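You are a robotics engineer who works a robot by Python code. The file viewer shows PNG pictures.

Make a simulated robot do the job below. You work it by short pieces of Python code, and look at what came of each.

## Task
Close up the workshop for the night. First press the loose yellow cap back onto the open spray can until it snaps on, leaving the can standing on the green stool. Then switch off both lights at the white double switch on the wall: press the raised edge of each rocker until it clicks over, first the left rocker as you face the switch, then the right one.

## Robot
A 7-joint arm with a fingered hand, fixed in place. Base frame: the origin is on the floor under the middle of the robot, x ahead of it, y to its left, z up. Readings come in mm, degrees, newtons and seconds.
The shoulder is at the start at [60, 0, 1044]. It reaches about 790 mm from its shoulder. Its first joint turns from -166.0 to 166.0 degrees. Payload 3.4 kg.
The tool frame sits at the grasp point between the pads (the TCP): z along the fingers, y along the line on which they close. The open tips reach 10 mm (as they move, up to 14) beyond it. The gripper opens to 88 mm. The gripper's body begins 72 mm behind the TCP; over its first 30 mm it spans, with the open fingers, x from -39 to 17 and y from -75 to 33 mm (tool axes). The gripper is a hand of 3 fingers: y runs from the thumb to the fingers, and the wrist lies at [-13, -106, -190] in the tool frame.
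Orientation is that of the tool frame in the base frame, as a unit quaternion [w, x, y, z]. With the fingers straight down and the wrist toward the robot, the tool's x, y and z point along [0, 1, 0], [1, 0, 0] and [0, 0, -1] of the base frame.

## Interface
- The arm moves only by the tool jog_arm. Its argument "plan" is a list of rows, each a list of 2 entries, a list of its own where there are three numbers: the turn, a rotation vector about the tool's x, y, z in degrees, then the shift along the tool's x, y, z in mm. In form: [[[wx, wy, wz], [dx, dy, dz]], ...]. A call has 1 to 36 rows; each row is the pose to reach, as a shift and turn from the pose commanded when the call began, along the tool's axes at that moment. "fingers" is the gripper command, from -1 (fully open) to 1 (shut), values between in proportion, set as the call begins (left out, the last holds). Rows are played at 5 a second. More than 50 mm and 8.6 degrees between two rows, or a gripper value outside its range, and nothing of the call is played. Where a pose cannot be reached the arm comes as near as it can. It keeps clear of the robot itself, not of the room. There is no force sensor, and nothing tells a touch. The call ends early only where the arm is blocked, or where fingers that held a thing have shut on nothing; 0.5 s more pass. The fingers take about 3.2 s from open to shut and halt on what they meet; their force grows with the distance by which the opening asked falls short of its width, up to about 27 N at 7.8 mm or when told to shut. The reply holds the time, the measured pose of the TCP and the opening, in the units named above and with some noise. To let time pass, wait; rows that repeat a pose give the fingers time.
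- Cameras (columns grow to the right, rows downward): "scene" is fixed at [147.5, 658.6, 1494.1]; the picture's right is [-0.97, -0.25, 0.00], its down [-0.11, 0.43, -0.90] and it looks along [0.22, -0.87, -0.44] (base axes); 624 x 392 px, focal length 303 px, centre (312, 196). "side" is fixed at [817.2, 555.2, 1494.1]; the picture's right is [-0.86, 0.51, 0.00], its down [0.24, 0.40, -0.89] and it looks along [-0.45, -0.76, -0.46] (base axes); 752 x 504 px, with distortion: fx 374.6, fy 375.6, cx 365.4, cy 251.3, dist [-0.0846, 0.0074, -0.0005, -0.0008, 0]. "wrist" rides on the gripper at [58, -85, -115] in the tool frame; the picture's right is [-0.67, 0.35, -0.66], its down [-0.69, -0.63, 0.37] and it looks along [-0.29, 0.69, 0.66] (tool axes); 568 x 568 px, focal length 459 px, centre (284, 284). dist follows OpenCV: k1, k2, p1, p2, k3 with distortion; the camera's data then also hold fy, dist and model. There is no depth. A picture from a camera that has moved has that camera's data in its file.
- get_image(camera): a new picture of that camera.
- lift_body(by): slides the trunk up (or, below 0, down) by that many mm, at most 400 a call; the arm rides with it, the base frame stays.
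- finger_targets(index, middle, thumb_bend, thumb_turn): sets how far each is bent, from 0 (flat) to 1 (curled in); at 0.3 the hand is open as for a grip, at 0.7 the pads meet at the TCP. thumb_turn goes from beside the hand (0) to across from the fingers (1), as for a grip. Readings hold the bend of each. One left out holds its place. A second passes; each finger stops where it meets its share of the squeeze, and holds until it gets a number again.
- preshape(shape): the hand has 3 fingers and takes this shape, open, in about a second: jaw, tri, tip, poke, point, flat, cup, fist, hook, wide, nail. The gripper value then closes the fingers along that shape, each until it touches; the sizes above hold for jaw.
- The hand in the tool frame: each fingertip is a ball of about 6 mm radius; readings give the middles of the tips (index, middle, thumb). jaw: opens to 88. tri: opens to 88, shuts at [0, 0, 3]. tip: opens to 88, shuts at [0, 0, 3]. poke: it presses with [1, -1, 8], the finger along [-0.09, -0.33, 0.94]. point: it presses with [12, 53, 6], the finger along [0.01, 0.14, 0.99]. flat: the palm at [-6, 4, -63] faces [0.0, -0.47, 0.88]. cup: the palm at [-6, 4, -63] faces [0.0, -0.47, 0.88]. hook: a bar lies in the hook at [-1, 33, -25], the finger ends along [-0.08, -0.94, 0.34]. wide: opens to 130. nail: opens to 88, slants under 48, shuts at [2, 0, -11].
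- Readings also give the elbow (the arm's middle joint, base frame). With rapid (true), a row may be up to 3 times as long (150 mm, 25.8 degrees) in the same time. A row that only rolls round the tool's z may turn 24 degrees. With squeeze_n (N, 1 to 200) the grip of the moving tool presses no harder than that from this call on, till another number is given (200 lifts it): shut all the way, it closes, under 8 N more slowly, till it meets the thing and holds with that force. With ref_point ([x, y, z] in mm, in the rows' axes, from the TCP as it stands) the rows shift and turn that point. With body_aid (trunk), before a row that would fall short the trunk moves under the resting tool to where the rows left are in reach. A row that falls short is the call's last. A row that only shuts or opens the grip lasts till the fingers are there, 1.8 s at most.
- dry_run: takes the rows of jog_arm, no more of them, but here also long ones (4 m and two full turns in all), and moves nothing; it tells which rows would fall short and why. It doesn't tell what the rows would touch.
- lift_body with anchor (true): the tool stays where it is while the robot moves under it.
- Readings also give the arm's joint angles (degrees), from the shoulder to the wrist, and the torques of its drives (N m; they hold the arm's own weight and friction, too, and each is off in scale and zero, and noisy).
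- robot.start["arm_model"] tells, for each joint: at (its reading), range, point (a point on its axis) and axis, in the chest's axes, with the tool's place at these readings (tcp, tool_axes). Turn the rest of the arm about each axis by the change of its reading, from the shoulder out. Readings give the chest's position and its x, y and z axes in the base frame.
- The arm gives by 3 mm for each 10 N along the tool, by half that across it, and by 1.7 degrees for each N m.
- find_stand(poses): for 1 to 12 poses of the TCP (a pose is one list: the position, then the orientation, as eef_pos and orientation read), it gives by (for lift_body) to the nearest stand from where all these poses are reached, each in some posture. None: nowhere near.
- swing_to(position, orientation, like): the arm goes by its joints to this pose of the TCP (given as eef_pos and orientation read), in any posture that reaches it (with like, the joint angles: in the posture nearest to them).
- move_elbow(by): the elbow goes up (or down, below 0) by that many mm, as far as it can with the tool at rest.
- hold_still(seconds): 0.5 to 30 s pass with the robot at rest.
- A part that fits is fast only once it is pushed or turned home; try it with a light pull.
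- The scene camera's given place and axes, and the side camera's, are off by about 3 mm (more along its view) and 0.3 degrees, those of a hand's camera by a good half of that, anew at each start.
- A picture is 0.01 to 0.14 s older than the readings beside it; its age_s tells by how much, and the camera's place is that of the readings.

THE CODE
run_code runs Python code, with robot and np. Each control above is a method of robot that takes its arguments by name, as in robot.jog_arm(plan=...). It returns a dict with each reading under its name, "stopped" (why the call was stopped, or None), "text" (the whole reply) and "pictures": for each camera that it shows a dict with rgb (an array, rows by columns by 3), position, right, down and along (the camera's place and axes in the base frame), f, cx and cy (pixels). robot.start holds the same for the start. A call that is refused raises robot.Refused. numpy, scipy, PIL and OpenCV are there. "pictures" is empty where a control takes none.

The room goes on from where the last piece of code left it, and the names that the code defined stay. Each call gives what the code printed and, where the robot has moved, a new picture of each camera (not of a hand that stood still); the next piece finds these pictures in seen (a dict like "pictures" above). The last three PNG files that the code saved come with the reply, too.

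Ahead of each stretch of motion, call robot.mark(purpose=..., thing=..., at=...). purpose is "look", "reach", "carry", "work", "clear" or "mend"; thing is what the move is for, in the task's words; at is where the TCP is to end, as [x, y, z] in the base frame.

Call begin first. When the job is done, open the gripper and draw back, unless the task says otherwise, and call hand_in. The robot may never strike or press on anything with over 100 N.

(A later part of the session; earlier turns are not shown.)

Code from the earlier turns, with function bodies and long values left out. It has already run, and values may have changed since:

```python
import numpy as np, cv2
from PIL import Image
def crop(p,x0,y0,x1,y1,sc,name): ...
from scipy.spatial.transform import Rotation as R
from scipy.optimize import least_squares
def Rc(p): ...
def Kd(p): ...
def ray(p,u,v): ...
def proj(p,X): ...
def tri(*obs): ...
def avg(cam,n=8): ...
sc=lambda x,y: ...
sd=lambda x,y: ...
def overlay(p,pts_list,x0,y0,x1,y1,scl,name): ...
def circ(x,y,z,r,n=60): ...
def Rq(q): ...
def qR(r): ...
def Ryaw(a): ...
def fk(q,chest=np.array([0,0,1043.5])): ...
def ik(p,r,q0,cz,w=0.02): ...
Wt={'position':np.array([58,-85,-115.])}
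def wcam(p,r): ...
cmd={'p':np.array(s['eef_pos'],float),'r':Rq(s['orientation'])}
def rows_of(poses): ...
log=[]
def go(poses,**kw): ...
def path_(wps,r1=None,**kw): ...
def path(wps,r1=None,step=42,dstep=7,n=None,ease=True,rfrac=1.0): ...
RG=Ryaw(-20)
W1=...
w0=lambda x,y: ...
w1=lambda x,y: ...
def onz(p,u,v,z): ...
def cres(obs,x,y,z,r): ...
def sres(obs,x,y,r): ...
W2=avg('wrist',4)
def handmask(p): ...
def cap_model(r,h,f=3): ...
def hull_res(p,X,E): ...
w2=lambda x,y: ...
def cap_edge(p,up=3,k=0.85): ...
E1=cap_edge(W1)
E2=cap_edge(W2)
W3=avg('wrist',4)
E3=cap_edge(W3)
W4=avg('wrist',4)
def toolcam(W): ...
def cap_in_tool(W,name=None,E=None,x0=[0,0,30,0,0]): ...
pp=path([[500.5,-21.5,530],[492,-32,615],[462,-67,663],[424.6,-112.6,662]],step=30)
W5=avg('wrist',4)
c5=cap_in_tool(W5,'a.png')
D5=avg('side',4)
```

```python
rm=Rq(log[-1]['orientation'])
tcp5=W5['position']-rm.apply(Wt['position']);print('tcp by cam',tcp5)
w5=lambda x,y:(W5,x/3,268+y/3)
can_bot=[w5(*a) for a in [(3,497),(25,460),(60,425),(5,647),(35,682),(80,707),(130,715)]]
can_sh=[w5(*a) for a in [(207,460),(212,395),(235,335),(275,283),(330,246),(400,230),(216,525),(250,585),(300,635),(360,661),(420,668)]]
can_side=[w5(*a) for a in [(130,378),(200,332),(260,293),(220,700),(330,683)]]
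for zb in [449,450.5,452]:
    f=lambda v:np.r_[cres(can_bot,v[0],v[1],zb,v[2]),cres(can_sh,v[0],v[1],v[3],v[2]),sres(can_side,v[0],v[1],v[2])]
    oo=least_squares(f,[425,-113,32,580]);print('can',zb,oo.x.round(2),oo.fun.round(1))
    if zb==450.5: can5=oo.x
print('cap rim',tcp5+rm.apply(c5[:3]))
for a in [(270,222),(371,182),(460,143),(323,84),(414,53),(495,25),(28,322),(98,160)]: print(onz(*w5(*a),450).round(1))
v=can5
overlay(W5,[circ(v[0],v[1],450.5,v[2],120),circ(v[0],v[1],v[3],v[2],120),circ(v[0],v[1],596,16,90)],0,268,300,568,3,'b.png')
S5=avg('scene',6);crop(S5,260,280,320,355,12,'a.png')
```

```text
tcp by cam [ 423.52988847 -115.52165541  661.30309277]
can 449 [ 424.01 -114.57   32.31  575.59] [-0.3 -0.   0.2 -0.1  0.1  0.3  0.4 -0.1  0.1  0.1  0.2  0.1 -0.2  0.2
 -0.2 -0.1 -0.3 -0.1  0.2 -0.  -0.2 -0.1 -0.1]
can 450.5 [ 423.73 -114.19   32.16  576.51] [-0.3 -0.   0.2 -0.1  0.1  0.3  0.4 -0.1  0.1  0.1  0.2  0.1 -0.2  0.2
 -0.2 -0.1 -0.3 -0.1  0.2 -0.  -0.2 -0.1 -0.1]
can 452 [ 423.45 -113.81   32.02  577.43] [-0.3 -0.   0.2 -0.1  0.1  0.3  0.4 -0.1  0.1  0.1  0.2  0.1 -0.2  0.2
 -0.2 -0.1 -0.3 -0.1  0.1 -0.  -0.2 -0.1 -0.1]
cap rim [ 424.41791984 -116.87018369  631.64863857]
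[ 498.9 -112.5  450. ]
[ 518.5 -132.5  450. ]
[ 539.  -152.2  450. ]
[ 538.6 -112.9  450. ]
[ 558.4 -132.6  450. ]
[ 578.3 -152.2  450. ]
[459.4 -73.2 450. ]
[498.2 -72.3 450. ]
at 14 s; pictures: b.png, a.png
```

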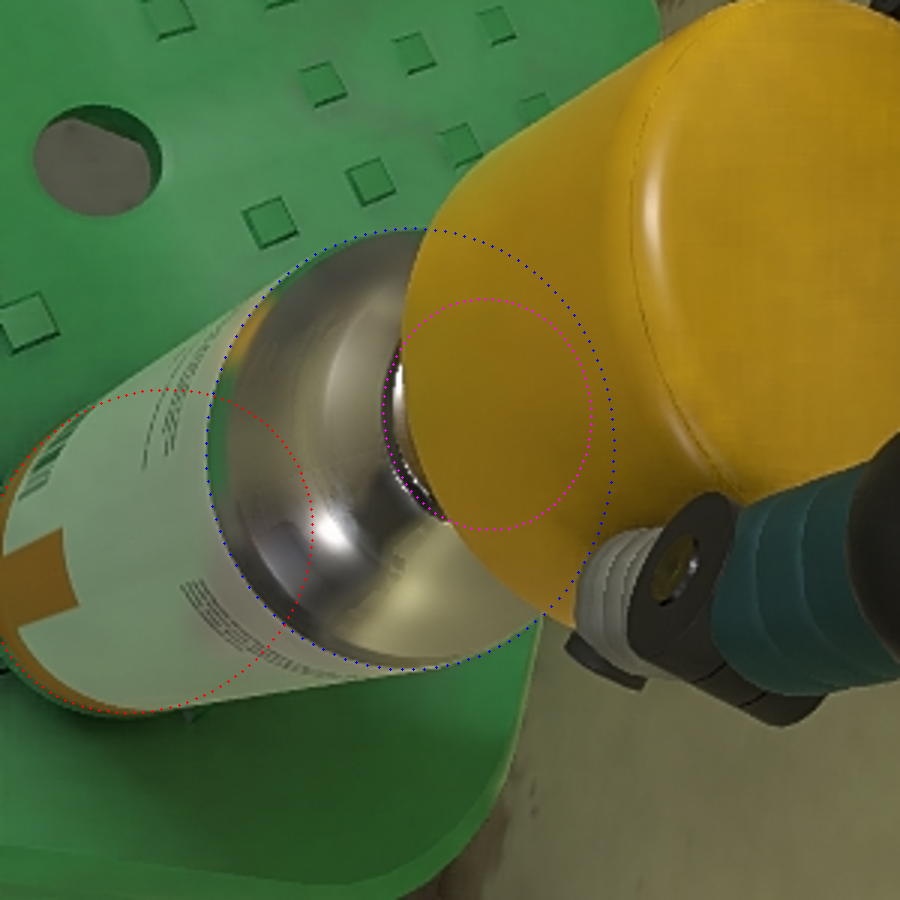

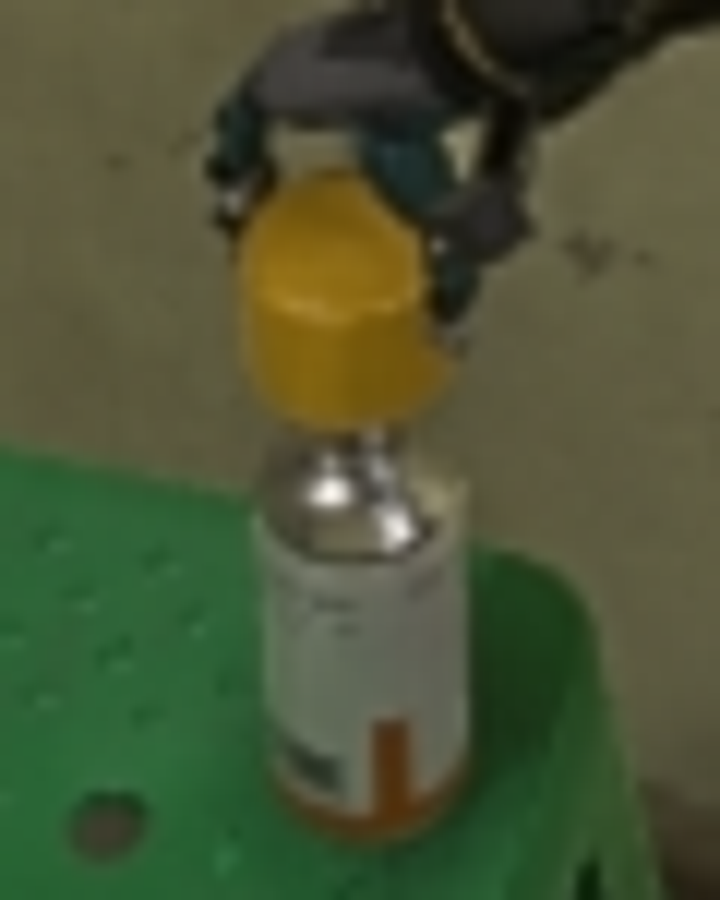

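```python
robot.mark(purpose='carry',thing='yellow cap',at=[423,-113,618])
b=cmd['p'].copy()
o=go([(b+[-.4,1.5,-8],RG),(b+[-.7,2.5,-20],RG),(b+[-.7,2.5,-32],RG),(b+[-.7,2.5,-39],RG),(b+[-.7,2.5,-42],RG)])
W6=avg('wrist',4);c6=cap_in_tool(W6);crop(W6,0,268,300,568,3,'b.png')
rm=Rq(log[-1]['orientation']);tcp6=W6['position']-rm.apply(Wt['position']);print('tcp by cam',tcp6,'cap rim',tcp6+rm.apply(c6[:3]))
v=can5
overlay(W6,[circ(v[0],v[1],450.5,v[2],120),circ(v[0],v[1],v[3],v[2],120)],0,268,300,568,3,'b.png')
D6=avg('side',4);crop(D6,325,360,405,450,10,'c.png')
S6=avg('scene',4);crop(S6,260,280,320,355,12,'a.png')
```

```text
time_s: 15.1
eef_pos: [423.9, -111.9, 619.5]
orientation: [0.0, 0.818, 0.575, 0.001]
finger_gap: 55.3
shape: jaw
bend: [0.43, 0.43, 0.48, 1.0]
fingertips: [[5.3, 36.3, 2.7], [-9.3, 34.8, 3.0], [-1.0, -34.9, 2.8]]
joint angles: [-22.5, 77.6, -33.7, 116.6, -12.7, -42.7, 54.8]
joint torques: [0.35, -12.24, -3.13, -0.34, 0.31, -0.49, 0.0]
elbow: [307.6, 81.8, 1073.0]
joints allow a turn about the tool's z of: [200.0, -250.0]
trunk travel left (down, up): [-517.0, 73.0]
chest position: [-0.6, -0.5, 1041.9]
chest axes: [[1.0, 0.0, 0.0001], [0.0, 1.0, -0.0005], [-0.0001, 0.0005, 1.0]]
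cmd [ 423.9 -110.1  620. ] err [-0.  -1.8 -0.5] [ 0.07 -0.09  0.21] stopped None
cap rim centre in tool, tilt [-8.200e-01  1.220e+00  2.966e+01 -4.000e-02  2.000e-02] 0.36 133
tcp by cam [ 424.32988847 -111.42165541  620.40309277] cap rim [ 425.245195   -112.56723513  590.74551867]
at 15 s; pictures: scene, wrist, side, b.png, c.png, a.png
```

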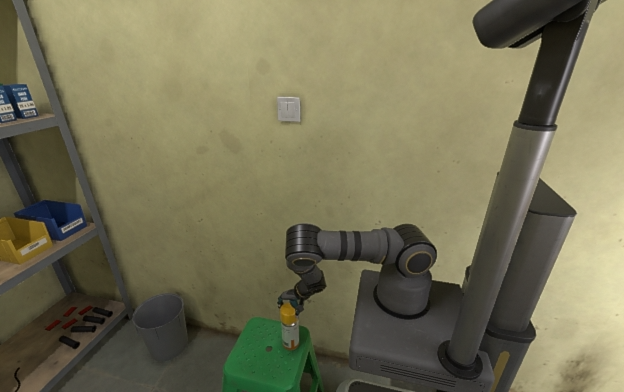

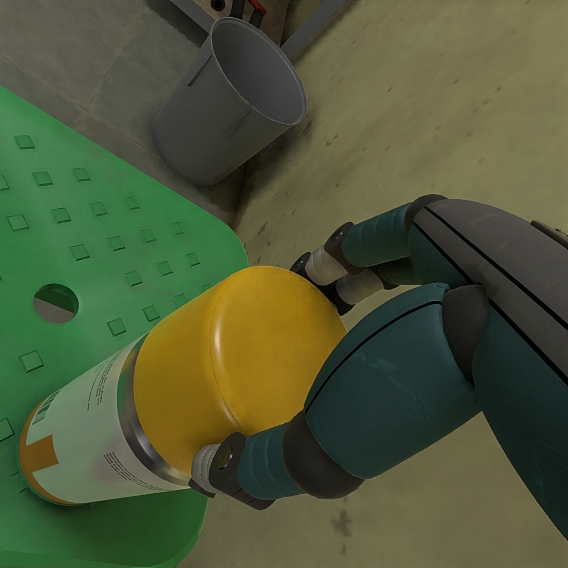

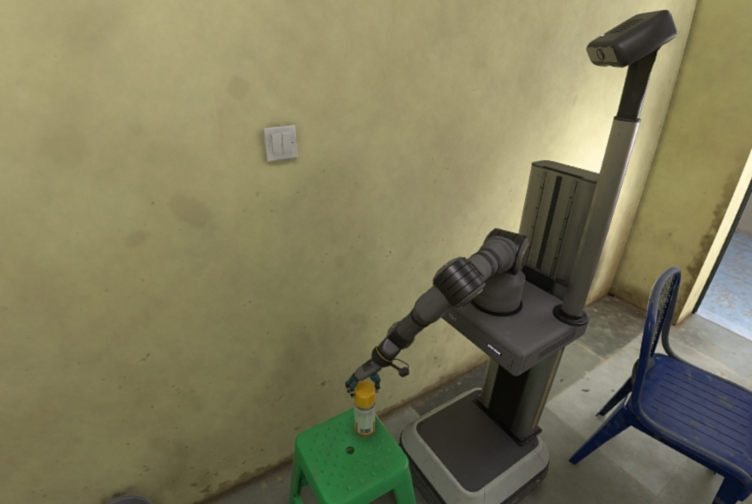

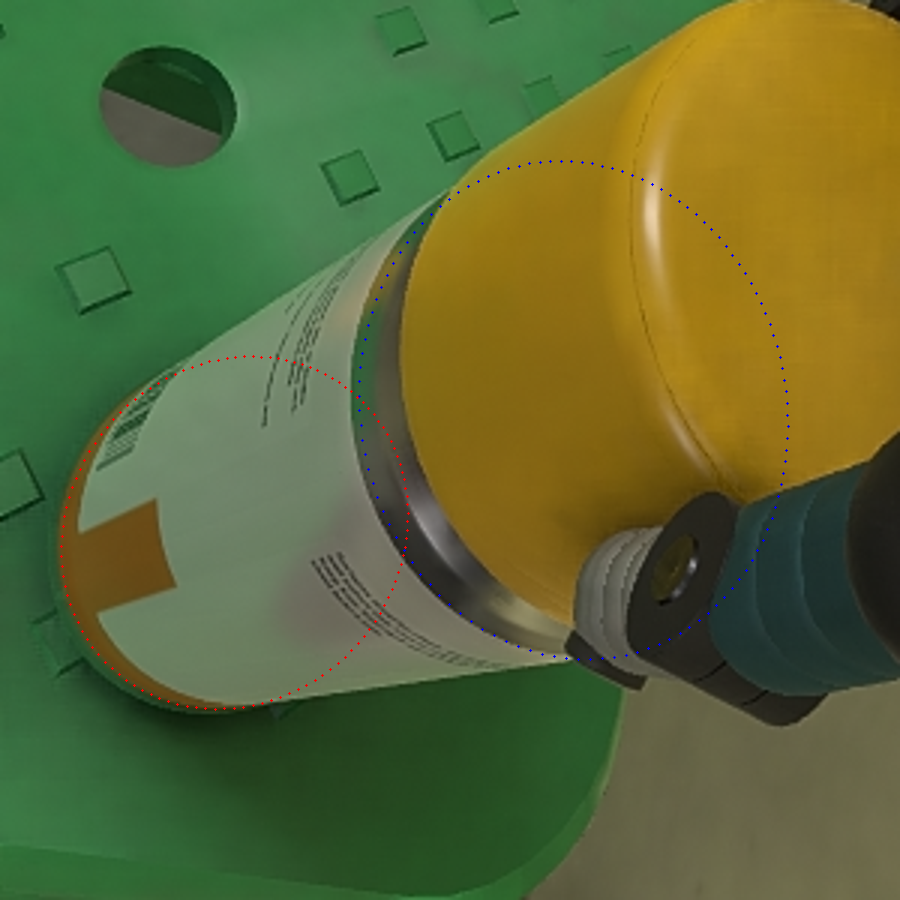

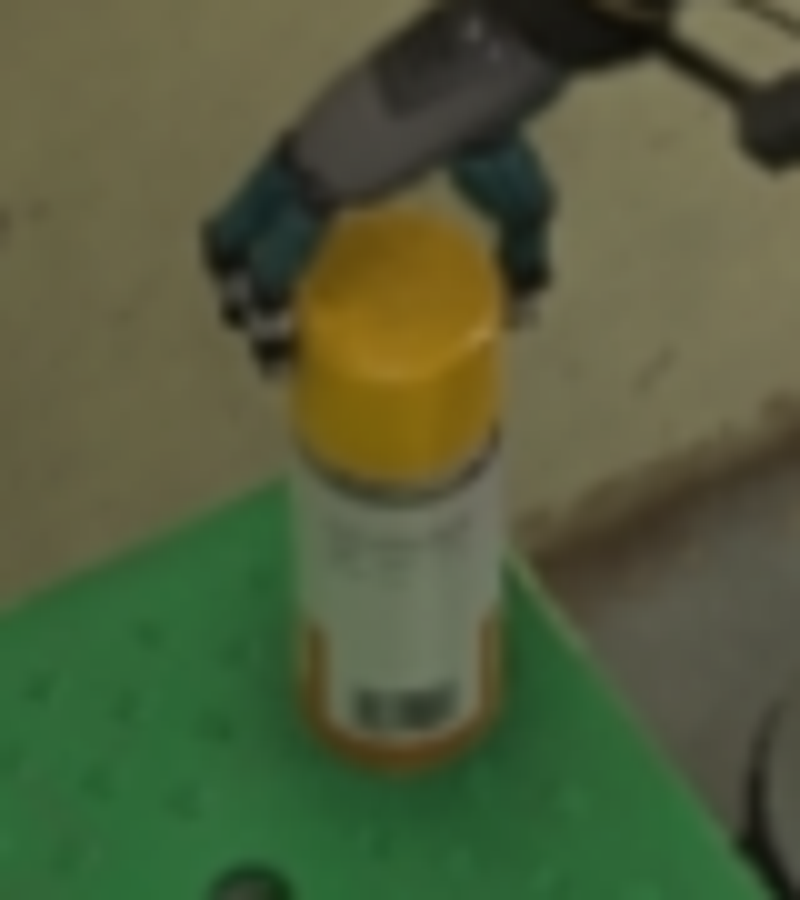

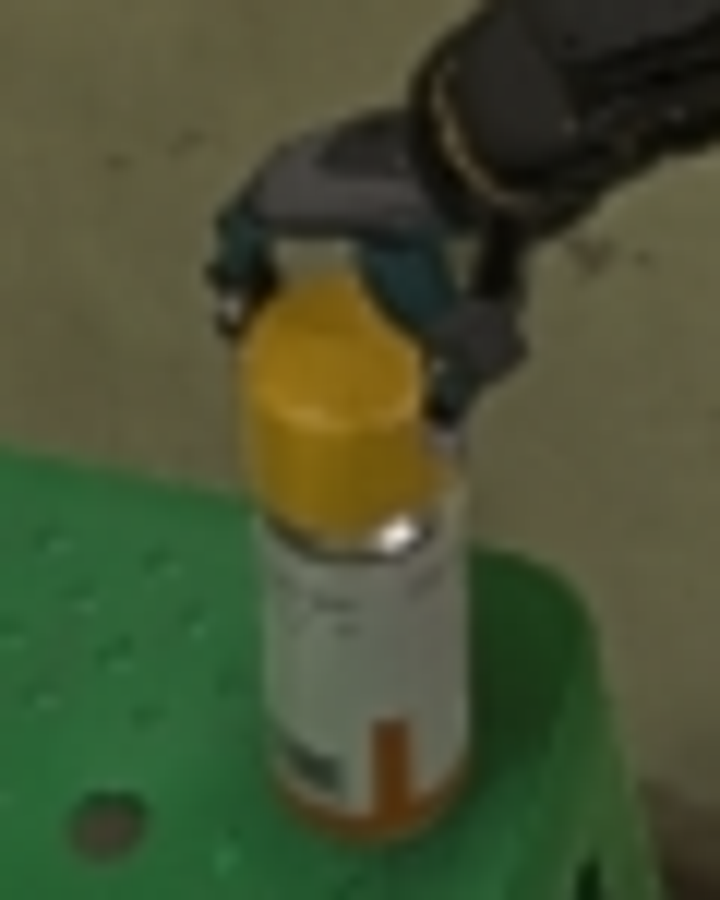

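```python
def refine_pts(W,X,nrm_c,rad=4):
    # X: 3D model points; find strongest colour edge along image normal
    im=cv2.GaussianBlur(np.asarray(W['rgb']).astype(np.float32),(0,0),.7)
    q=proj(W,X);t=np.gradient(q,axis=0);t/=np.linalg.norm(t,axis=1)[:,None];n=np.c_[t[:,1],-t[:,0]]
    ds=np.arange(-rad,rad+.01,.25);out=[]
    for a,nn in zip(q,n):
        P_=(a+ds[:,None]*nn-.5).astype(np.float32)
        val=cv2.remap(im,P_[None,:,0],P_[None,:,1],cv2.INTER_LINEAR)[0]
        g=np.linalg.norm(np.gradient(val,axis=0),axis=1);g=np.convolve(g,np.ones(5),'same')
        out.append(a+ds[g.argmax()]*nn)
    return np.array(out)
def fit_can(W,x,y,zs,r=32.16,H=126,rad=4):
    for it in range(2):
        c=W['position'];a0=np.arctan2(c[1]-y,c[0]-x);dist=np.hypot(c[0]-x,c[1]-y);at=np.arccos(r/dist)
        arc=lambda z,a,b:np.array([[x+r*np.cos(t),y+r*np.sin(t),z] for t in a0+np.linspace(a,b,25)])
        sh=refine_pts(W,arc(zs,-1.0,.9),0,rad);bo=refine_pts(W,arc(zs-H,-.6,.9),0,2)
        si=np.vstack([refine_pts(W,np.array([[x+r*np.cos(a0+sg*at),y+r*np.sin(a0+sg*at),z] for z in np.linspace(zs-105,zs-15,12)]),0,rad) for sg in (1,-1)])
        ob=lambda A:[(W,*a) for a in A]
        f=lambda v:np.r_[cres(ob(sh),v[0],v[1],v[2],r),cres(ob(bo),v[0],v[1],v[2]-H,r),sres(ob(si),v[0],v[1],r)]
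        oo=least_squares(f,[x,y,zs],loss='soft_l1',f_scale=.3);x,y,zs=oo.x
    print('can',oo.x.round(2),np.median(abs(oo.fun)).round(2));return oo.x
k5=fit_can(W5,423.7,-114.2,576.5);k6=fit_can(W6,424.5,-113,576.5)
print('cap-can 5',tcp5+rm.apply(c5[:3])-k5,'6',tcp6+rm.apply(c6[:3])-k6)
```

```text
can [ 423.53 -113.94  577.82] 0.11
can [ 423.96 -113.54  575.74] 0.18
cap-can 5 [ 0.88499249 -2.93385427 53.82720788] 6 [ 1.28124146  0.97420204 15.00230886]
at 15 s; pictures: none, as the robot has not moved
```

```python
def force(o,o0):
    q=np.array(o['joint angles']);p0=fk(q)[0];J=np.array([(fk(q+np.eye(7)[i]*.1)[0]-p0)/np.radians(.1)/1000 for i in range(7)])
    dt=np.array(o['joint torques'])-o0['joint torques']
    return -np.linalg.lstsq(J,dt,rcond=None)[0].round(1)
ofree=log[-1]
robot.mark(purpose='work',thing='yellow cap',at=[423,-112.5,604])
b=cmd['p']+[-1,-.6,0]
o=go([(b+[0,0,-d],RG) for d in [3,7,11,14,17,19,21]])
print('F on tool',force(o,ofree))
W7=avg('wrist',4);c7=cap_in_tool(W7);crop(W7,0,268,300,568,3,'b.png')
rm=Rq(o['orientation']);tcp7=W7['position']-rm.apply(Wt['position']);k7=fit_can(W7,423.8,-113.8,576.5);print('cap-can',tcp7+rm.apply(c7[:3])-k7)
D7=avg('side',4);crop(D7,325,360,405,450,10,'c.png')
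```

```text
time_s: 16.8
eef_pos: [423.5, -113.8, 608.0]
orientation: [0.002, 0.818, 0.575, 0.002]
finger_gap: 54.7
shape: jaw
bend: [0.43, 0.44, 0.49, 0.99]
fingertips: [[4.9, 35.2, 3.0], [-9.3, 34.8, 3.0], [-0.9, -36.3, 1.3]]
joint angles: [-22.6, 80.0, -33.5, 115.1, -11.3, -43.4, 55.1]
joint torques: [-0.01, -3.23, 2.44, 0.64, -1.69, 1.55, -0.1]
elbow: [309.0, 84.6, 1055.4]
joints allow a turn about the tool's z of: [190.0, -260.0]
trunk travel left (down, up): [-517.0, 73.0]
chest position: [-1.9, 0.7, 1039.3]
chest axes: [[1.0, 0.0, 0.0016], [0.0, 1.0, -0.0009], [-0.0016, 0.0009, 1.0]]
cmd [ 422.9 -110.7  599. ] err [ 0.6 -3.1  9. ] [-0.06 -0.32  0.21] stopped None
F on tool [-1.5  1.8 30.2]
cap rim centre in tool, tilt [-0.43  0.06 27.5   1.22  0.42] 0.26 128
can [ 423.86 -115.37  576.39] 0.14
cap-can [-0.71244597  0.56031882  4.33069401]
at 17 s; pictures: scene, wrist, side, b.png, c.png
```

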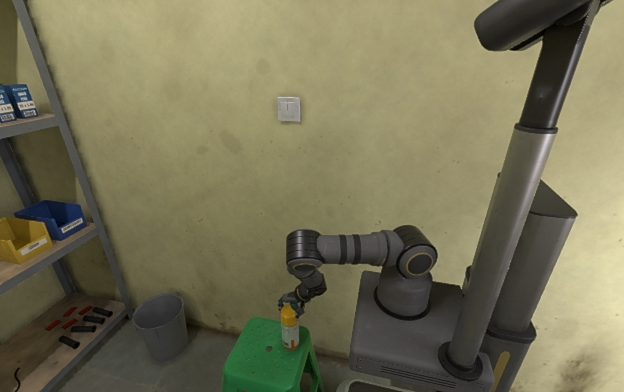

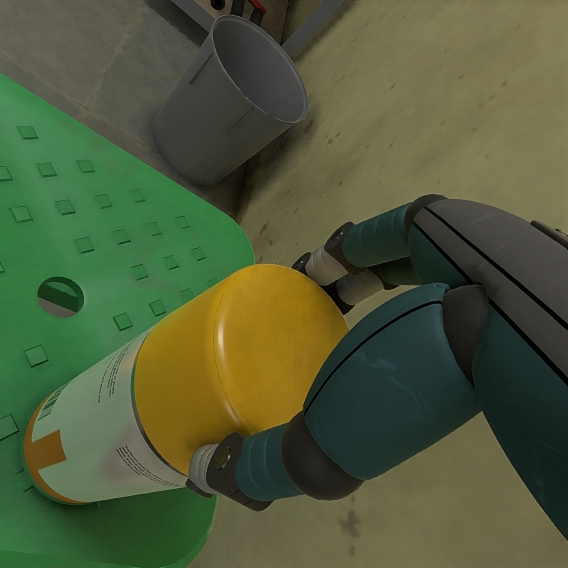

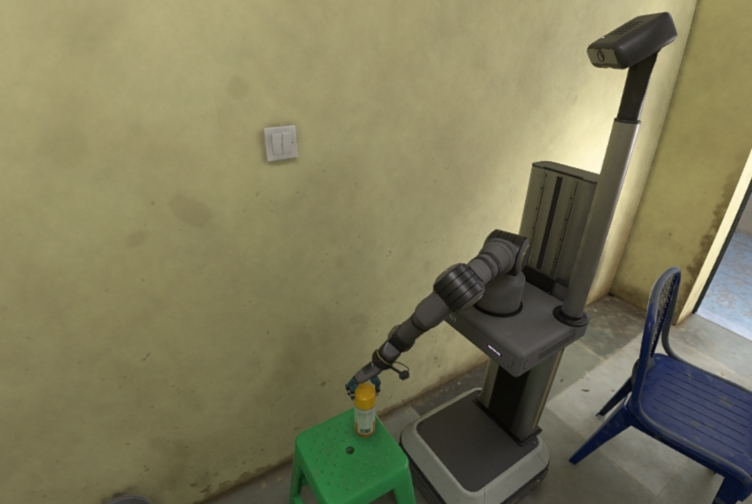

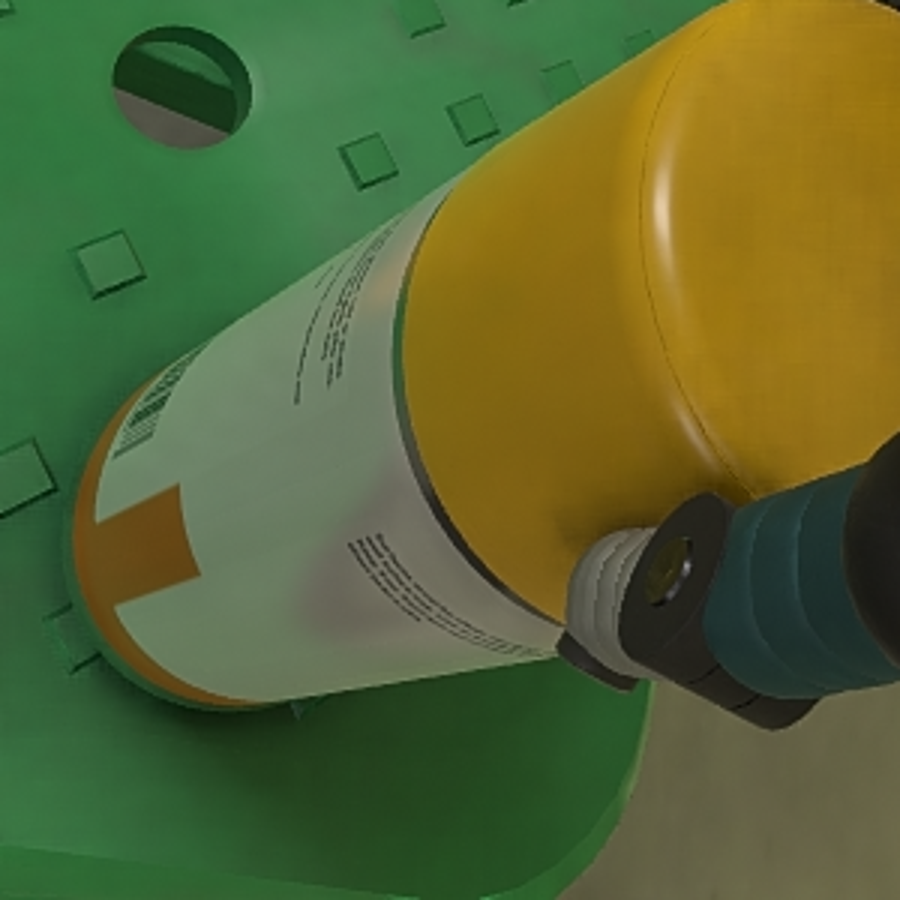

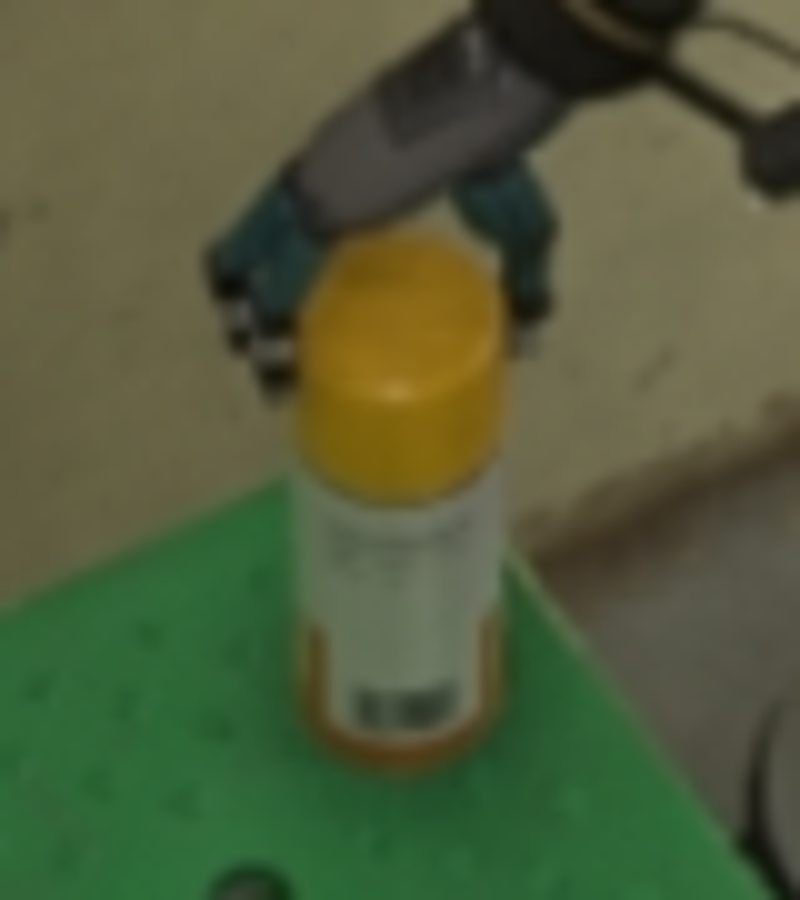

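```python
robot.mark(purpose='work',thing='yellow cap',at=[423,-113,603])
b=cmd['p'].copy()
o=go([(b+[0,0,-d],RG) for d in [2,4,6,7]],fingers=1,squeeze_n=200)
print('F on tool',force(o,ofree))
W8=avg('wrist',4);c8=cap_in_tool(W8);crop(W8,0,268,300,568,3,'b.png')
rm=Rq(o['orientation']);tcp8=W8['position']-rm.apply(Wt['position']);k8=fit_can(W8,423.8,-114.5,576.5);print('cap-can',tcp8+rm.apply(c8[:3])-k8)
D8=avg('side',4);crop(D8,325,360,405,450,10,'c.png')
```

```text
time_s: 17.9
eef_pos: [424.1, -112.7, 605.0]
orientation: [0.004, 0.819, 0.574, 0.004]
finger_gap: 53.5
shape: jaw
bend: [0.44, 0.45, 0.5, 1.0]
fingertips: [[4.9, 35.2, 3.0], [-8.7, 33.9, 1.9], [-1.1, -36.7, 2.1]]
joint angles: [-22.5, 80.7, -33.3, 114.5, -10.7, -43.6, 54.9]
joint torques: [0.46, 1.2, 4.17, 0.71, -2.5, 2.73, -0.17]
elbow: [308.6, 82.6, 1054.6]
joints allow a turn about the tool's z of: [190.0, -260.0]
trunk travel left (down, up): [-513.0, 77.0]
chest position: [-2.7, 0.5, 1039.6]
chest axes: [[1.0, 0.0, 0.0026], [0.0, 1.0, -0.0012], [-0.0026, 0.0012, 1.0]]
cmd [ 422.9 -110.7  592. ] err [ 1.2 -2.  13. ] [-0.11 -0.64  0.05] stopped None
F on tool [-3.9  4.9 46.1]
cap rim centre in tool, tilt [-0.09 -0.87 24.85  2.56  0.71] 0.23 135
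can [ 424.04 -114.48  575.46] 0.19
cap-can [-1.61855235  1.19633112  5.62679947]
at 18 s; pictures: scene, wrist, side, b.png, c.png
```

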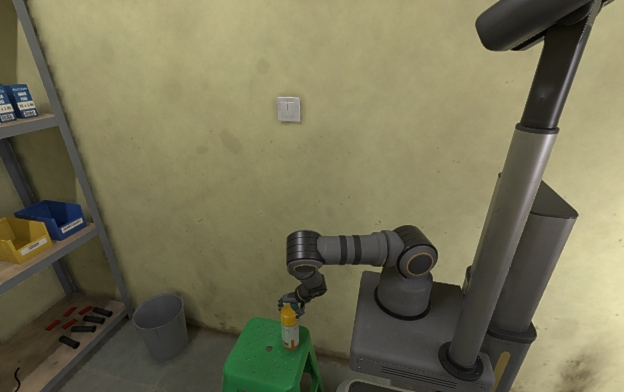

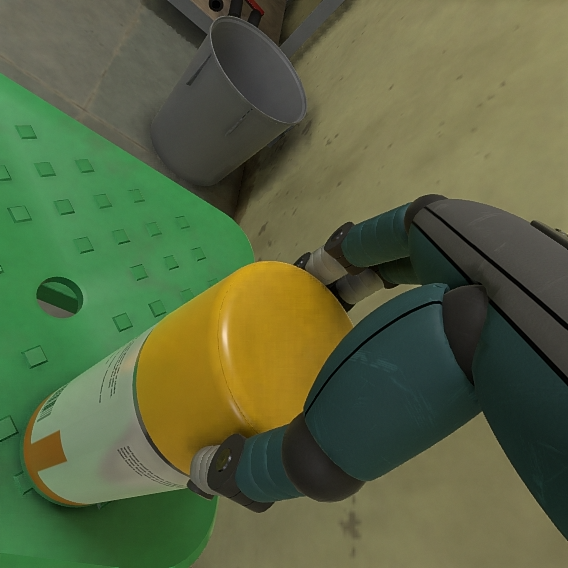

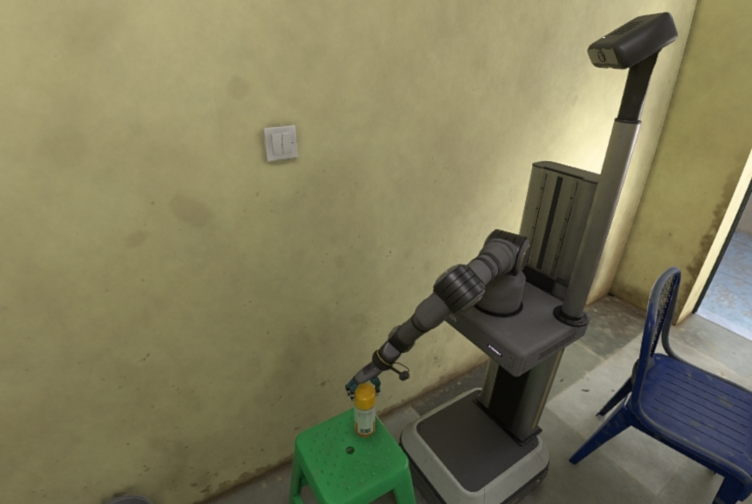

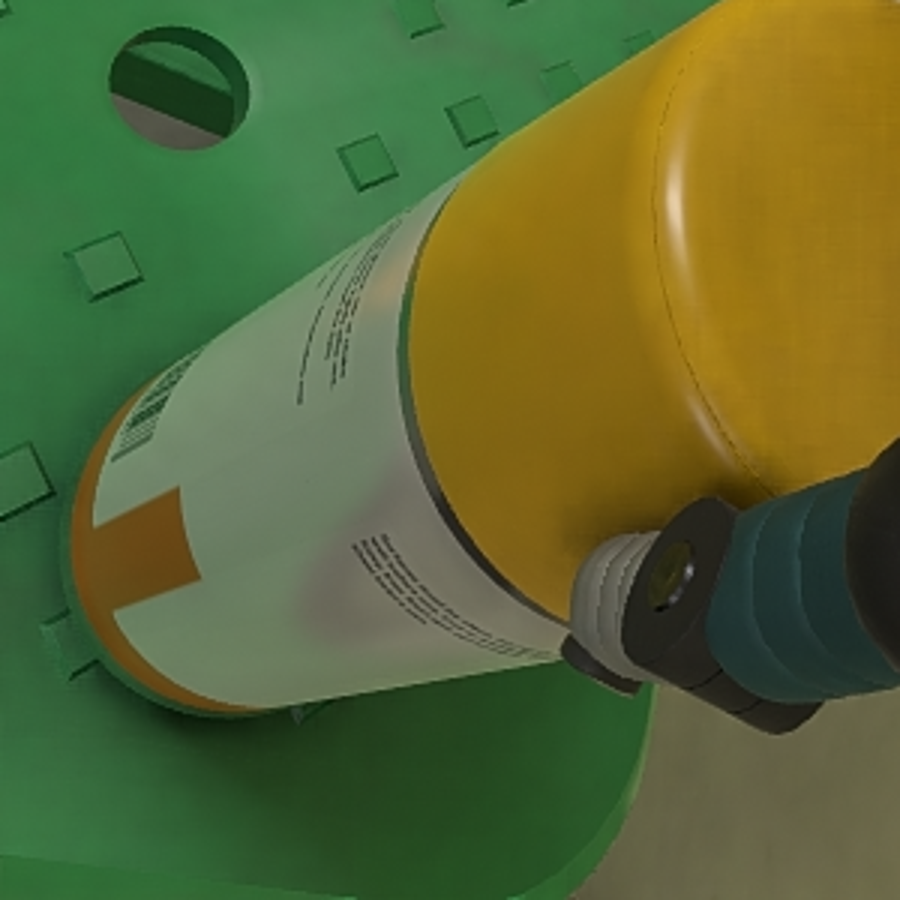

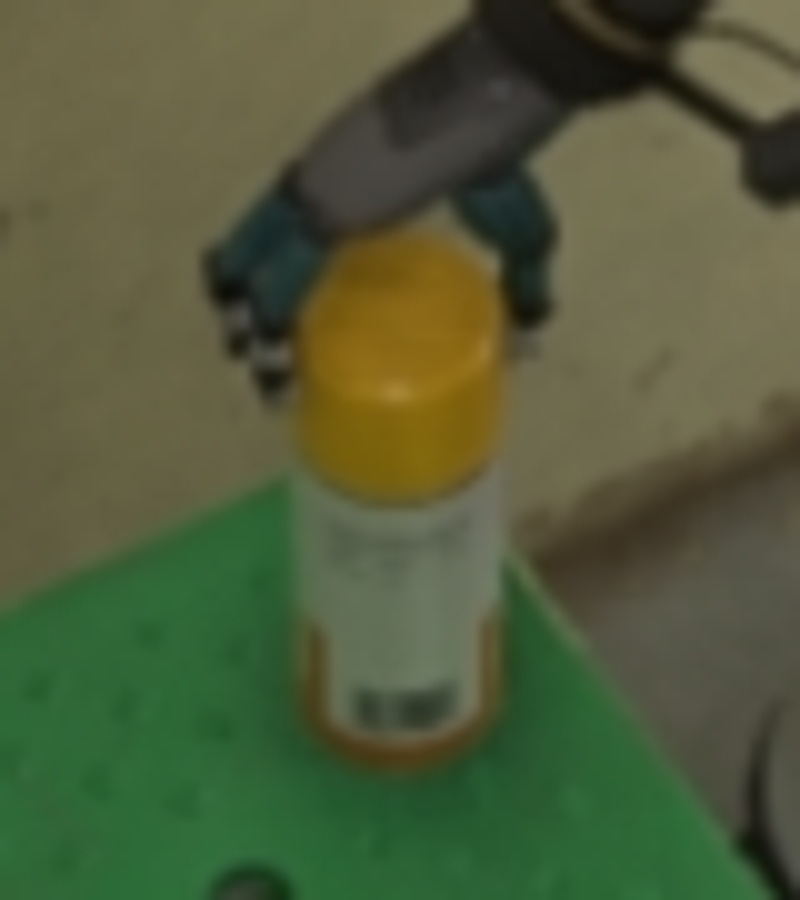

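```python
robot.mark(purpose='work',thing='yellow cap',at=[423,-113,614])
b=cmd['p'].copy()
o=go([(b+[0,0,d],RG) for d in [5,11,16,20,22]])
print('F on tool',force(o,ofree))
W9=avg('wrist',4);c9=cap_in_tool(W9);crop(W9,0,268,300,568,3,'b.png')
rm=Rq(o['orientation']);tcp9=W9['position']-rm.apply(Wt['position']);k9=fit_can(W9,423.8,-114.5,580);print('cap-can',tcp9+rm.apply(c9[:3])-k9)
D9=avg('side',4);crop(D9,325,360,405,450,10,'c.png')
```

```text
time_s: 19.2
eef_pos: [421.1, -113.0, 611.9]
orientation: [0.0, 0.819, 0.574, 0.0]
finger_gap: 52.1
shape: jaw
bend: [0.43, 0.44, 0.5, 1.0]
fingertips: [[4.9, 35.2, 3.0], [-8.6, 34.5, 2.5], [-1.0, -34.7, 1.8]]
joint angles: [-22.5, 78.6, -33.5, 116.3, -12.0, -43.2, 54.7]
joint torques: [0.31, -14.41, -3.76, -0.49, 0.52, -0.54, 0.05]
elbow: [306.1, 82.9, 1066.6]
joints allow a turn about the tool's z of: [200.0, -250.0]
trunk travel left (down, up): [-513.0, 77.0]
chest position: [-1.0, 0.5, 1038.5]
chest axes: [[1.0, 0.0, -0.0001], [0.0, 1.0, -0.0005], [0.0001, 0.0005, 1.0]]
cmd [ 422.9 -110.7  614. ] err [-1.8 -2.3 -2.1] [0.   0.   0.05] stopped None
F on tool [ 0.9 -1.3 -6.9]
cap rim centre in tool, tilt [-0.09 -0.37 27.59  2.16  0.51] 0.28 134
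can [ 423.91 -115.47  574.23] 0.35
cap-can [-3.48238883  2.70970718 10.55236994]
at 19 s; pictures: scene, wrist, side, b.png, c.png
```

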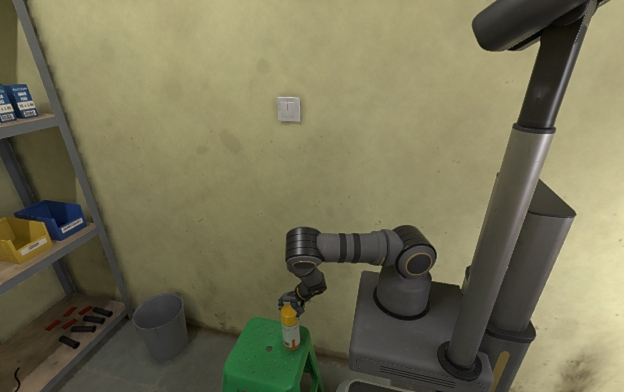

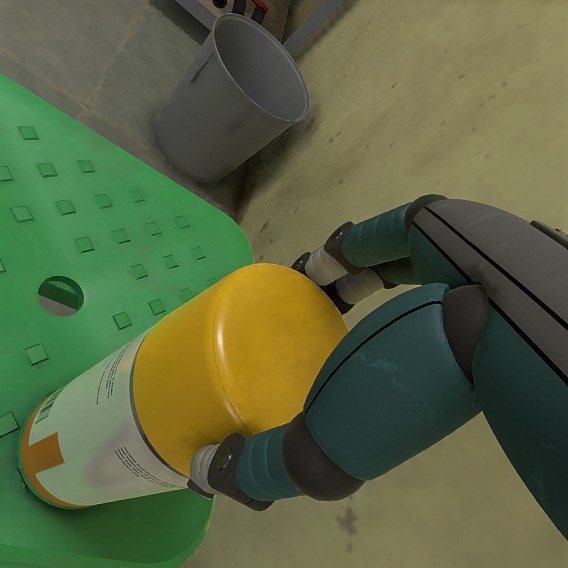

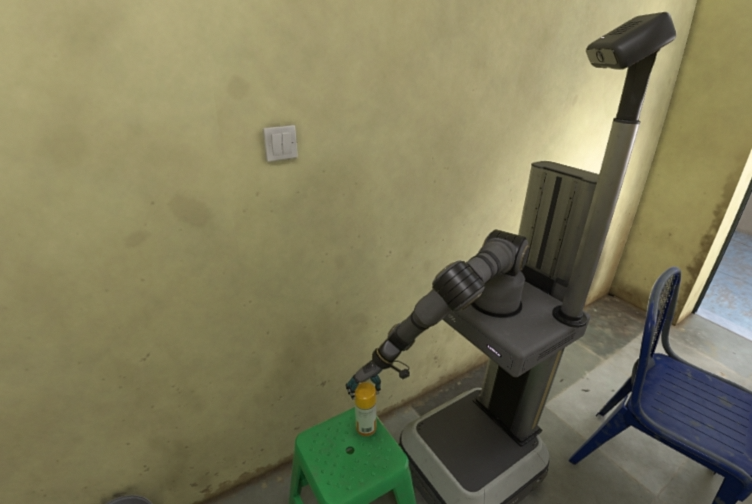

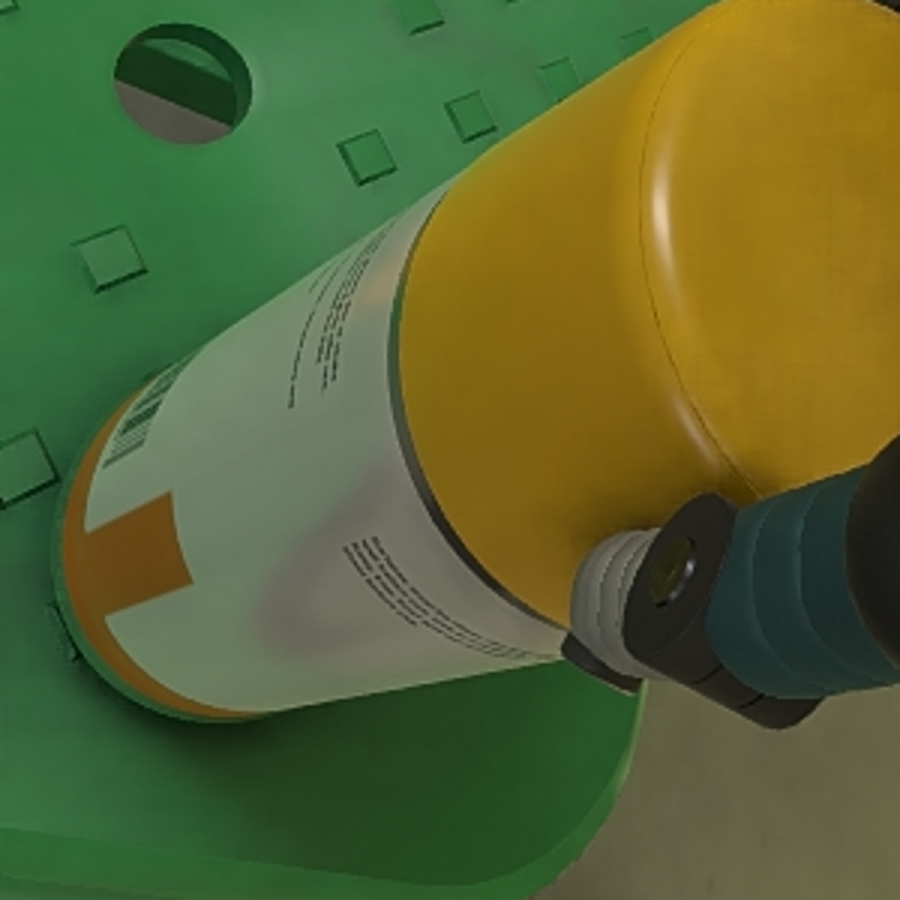

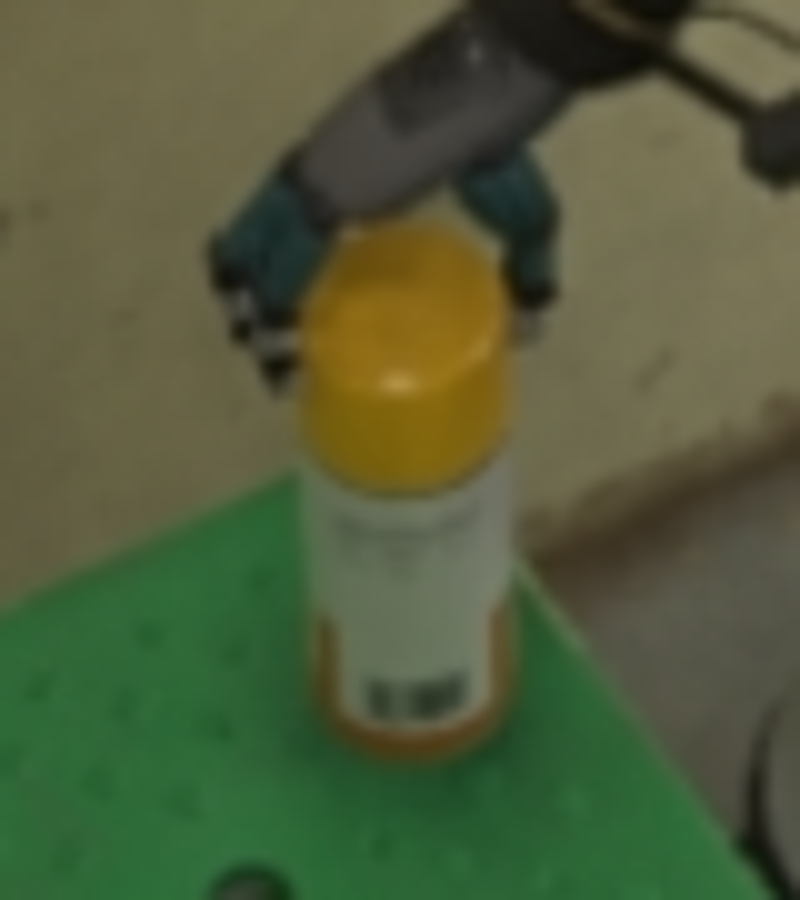

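```python
S9=avg('scene',4)
robot.mark(purpose='carry',thing='spray can',at=[422,-113,606])
b=cmd['p'].copy()
o=go([(b+[0,0,-d],RG) for d in [3,6,7.5]])
print('F on tool',force(o,ofree))
F=force(o,ofree)
if F[2]>-1.5:
    robot.mark(purpose='clear',thing='spray can',at=[422,-113,606])
    o=go([(cmd['p'],RG)],fingers=-1)
S10=avg('scene',4)
im=np.hstack([np.array(Image.fromarray(p['rgb'].astype(np.uint8)).crop((272,290,310,358)).resize((380,680),Image.BICUBIC)) for p in (S6,S9,S10)]);Image.fromarray(im).save('a.png')
W10=avg('wrist',4);crop(W10,0,230,340,568,3,'b.png')
```

```text
time_s: 20.2
eef_pos: [421.1, -112.4, 608.1]
orientation: [0.0, 0.819, 0.574, 0.002]
finger_gap: 51.7
shape: jaw
bend: [0.43, 0.44, 0.5, 1.0]
fingertips: [[4.9, 35.2, 3.0], [-8.6, 34.5, 2.5], [-1.0, -34.7, 1.8]]
joint angles: [-22.4, 79.4, -33.2, 115.6, -11.4, -43.3, 54.5]
joint torques: [-0.04, -11.81, -2.2, -0.51, 0.18, -0.1, 0.01]
elbow: [306.8, 81.4, 1061.0]
joints allow a turn about the tool's z of: [190.0, -250.0]
trunk travel left (down, up): [-513.0, 77.0]
chest position: [-1.6, 1.0, 1039.3]
chest axes: [[1.0, 0.0, 0.0005], [0.0, 1.0, -0.0007], [-0.0005, 0.0007, 1.0]]
cmd [ 422.9 -110.7  606.5] err [-1.8 -1.7  1.6] [ 0.13 -0.19  0.05] stopped None
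F on tool [-0.3 -0.7  2.6]
time_s: 21.8
eef_pos: [421.5, -112.7, 606.7]
orientation: [0.0, 0.819, 0.574, 0.0]
finger_gap: 83.4
shape: jaw
bend: [0.31, 0.31, 0.32, 0.98]
fingertips: [[5.3, 49.0, 1.7], [-10.1, 49.6, 2.3], [0.0, -51.2, 1.0]]
joint angles: [-22.3, 79.7, -33.1, 115.3, -11.3, -43.2, 54.5]
joint torques: [0.02, -12.63, -3.03, 0.13, 0.35, -0.41, 0.02]
elbow: [309.3, 80.5, 1057.2]
joints allow a turn about the tool's z of: [190.0, -250.0]
trunk travel left (down, up): [-513.0, 77.0]
chest position: [-1.1, 0.9, 1039.1]
chest axes: [[1.0, 0.0, 0.0001], [0.0, 1.0, -0.0006], [-0.0001, 0.0006, 1.0]]
cmd [ 422.9 -110.7  606.5] err [-1.4 -2.   0.2] [0.   0.   0.05] stopped None
at 22 s; pictures: scene, wrist, side, a.png, b.png
```

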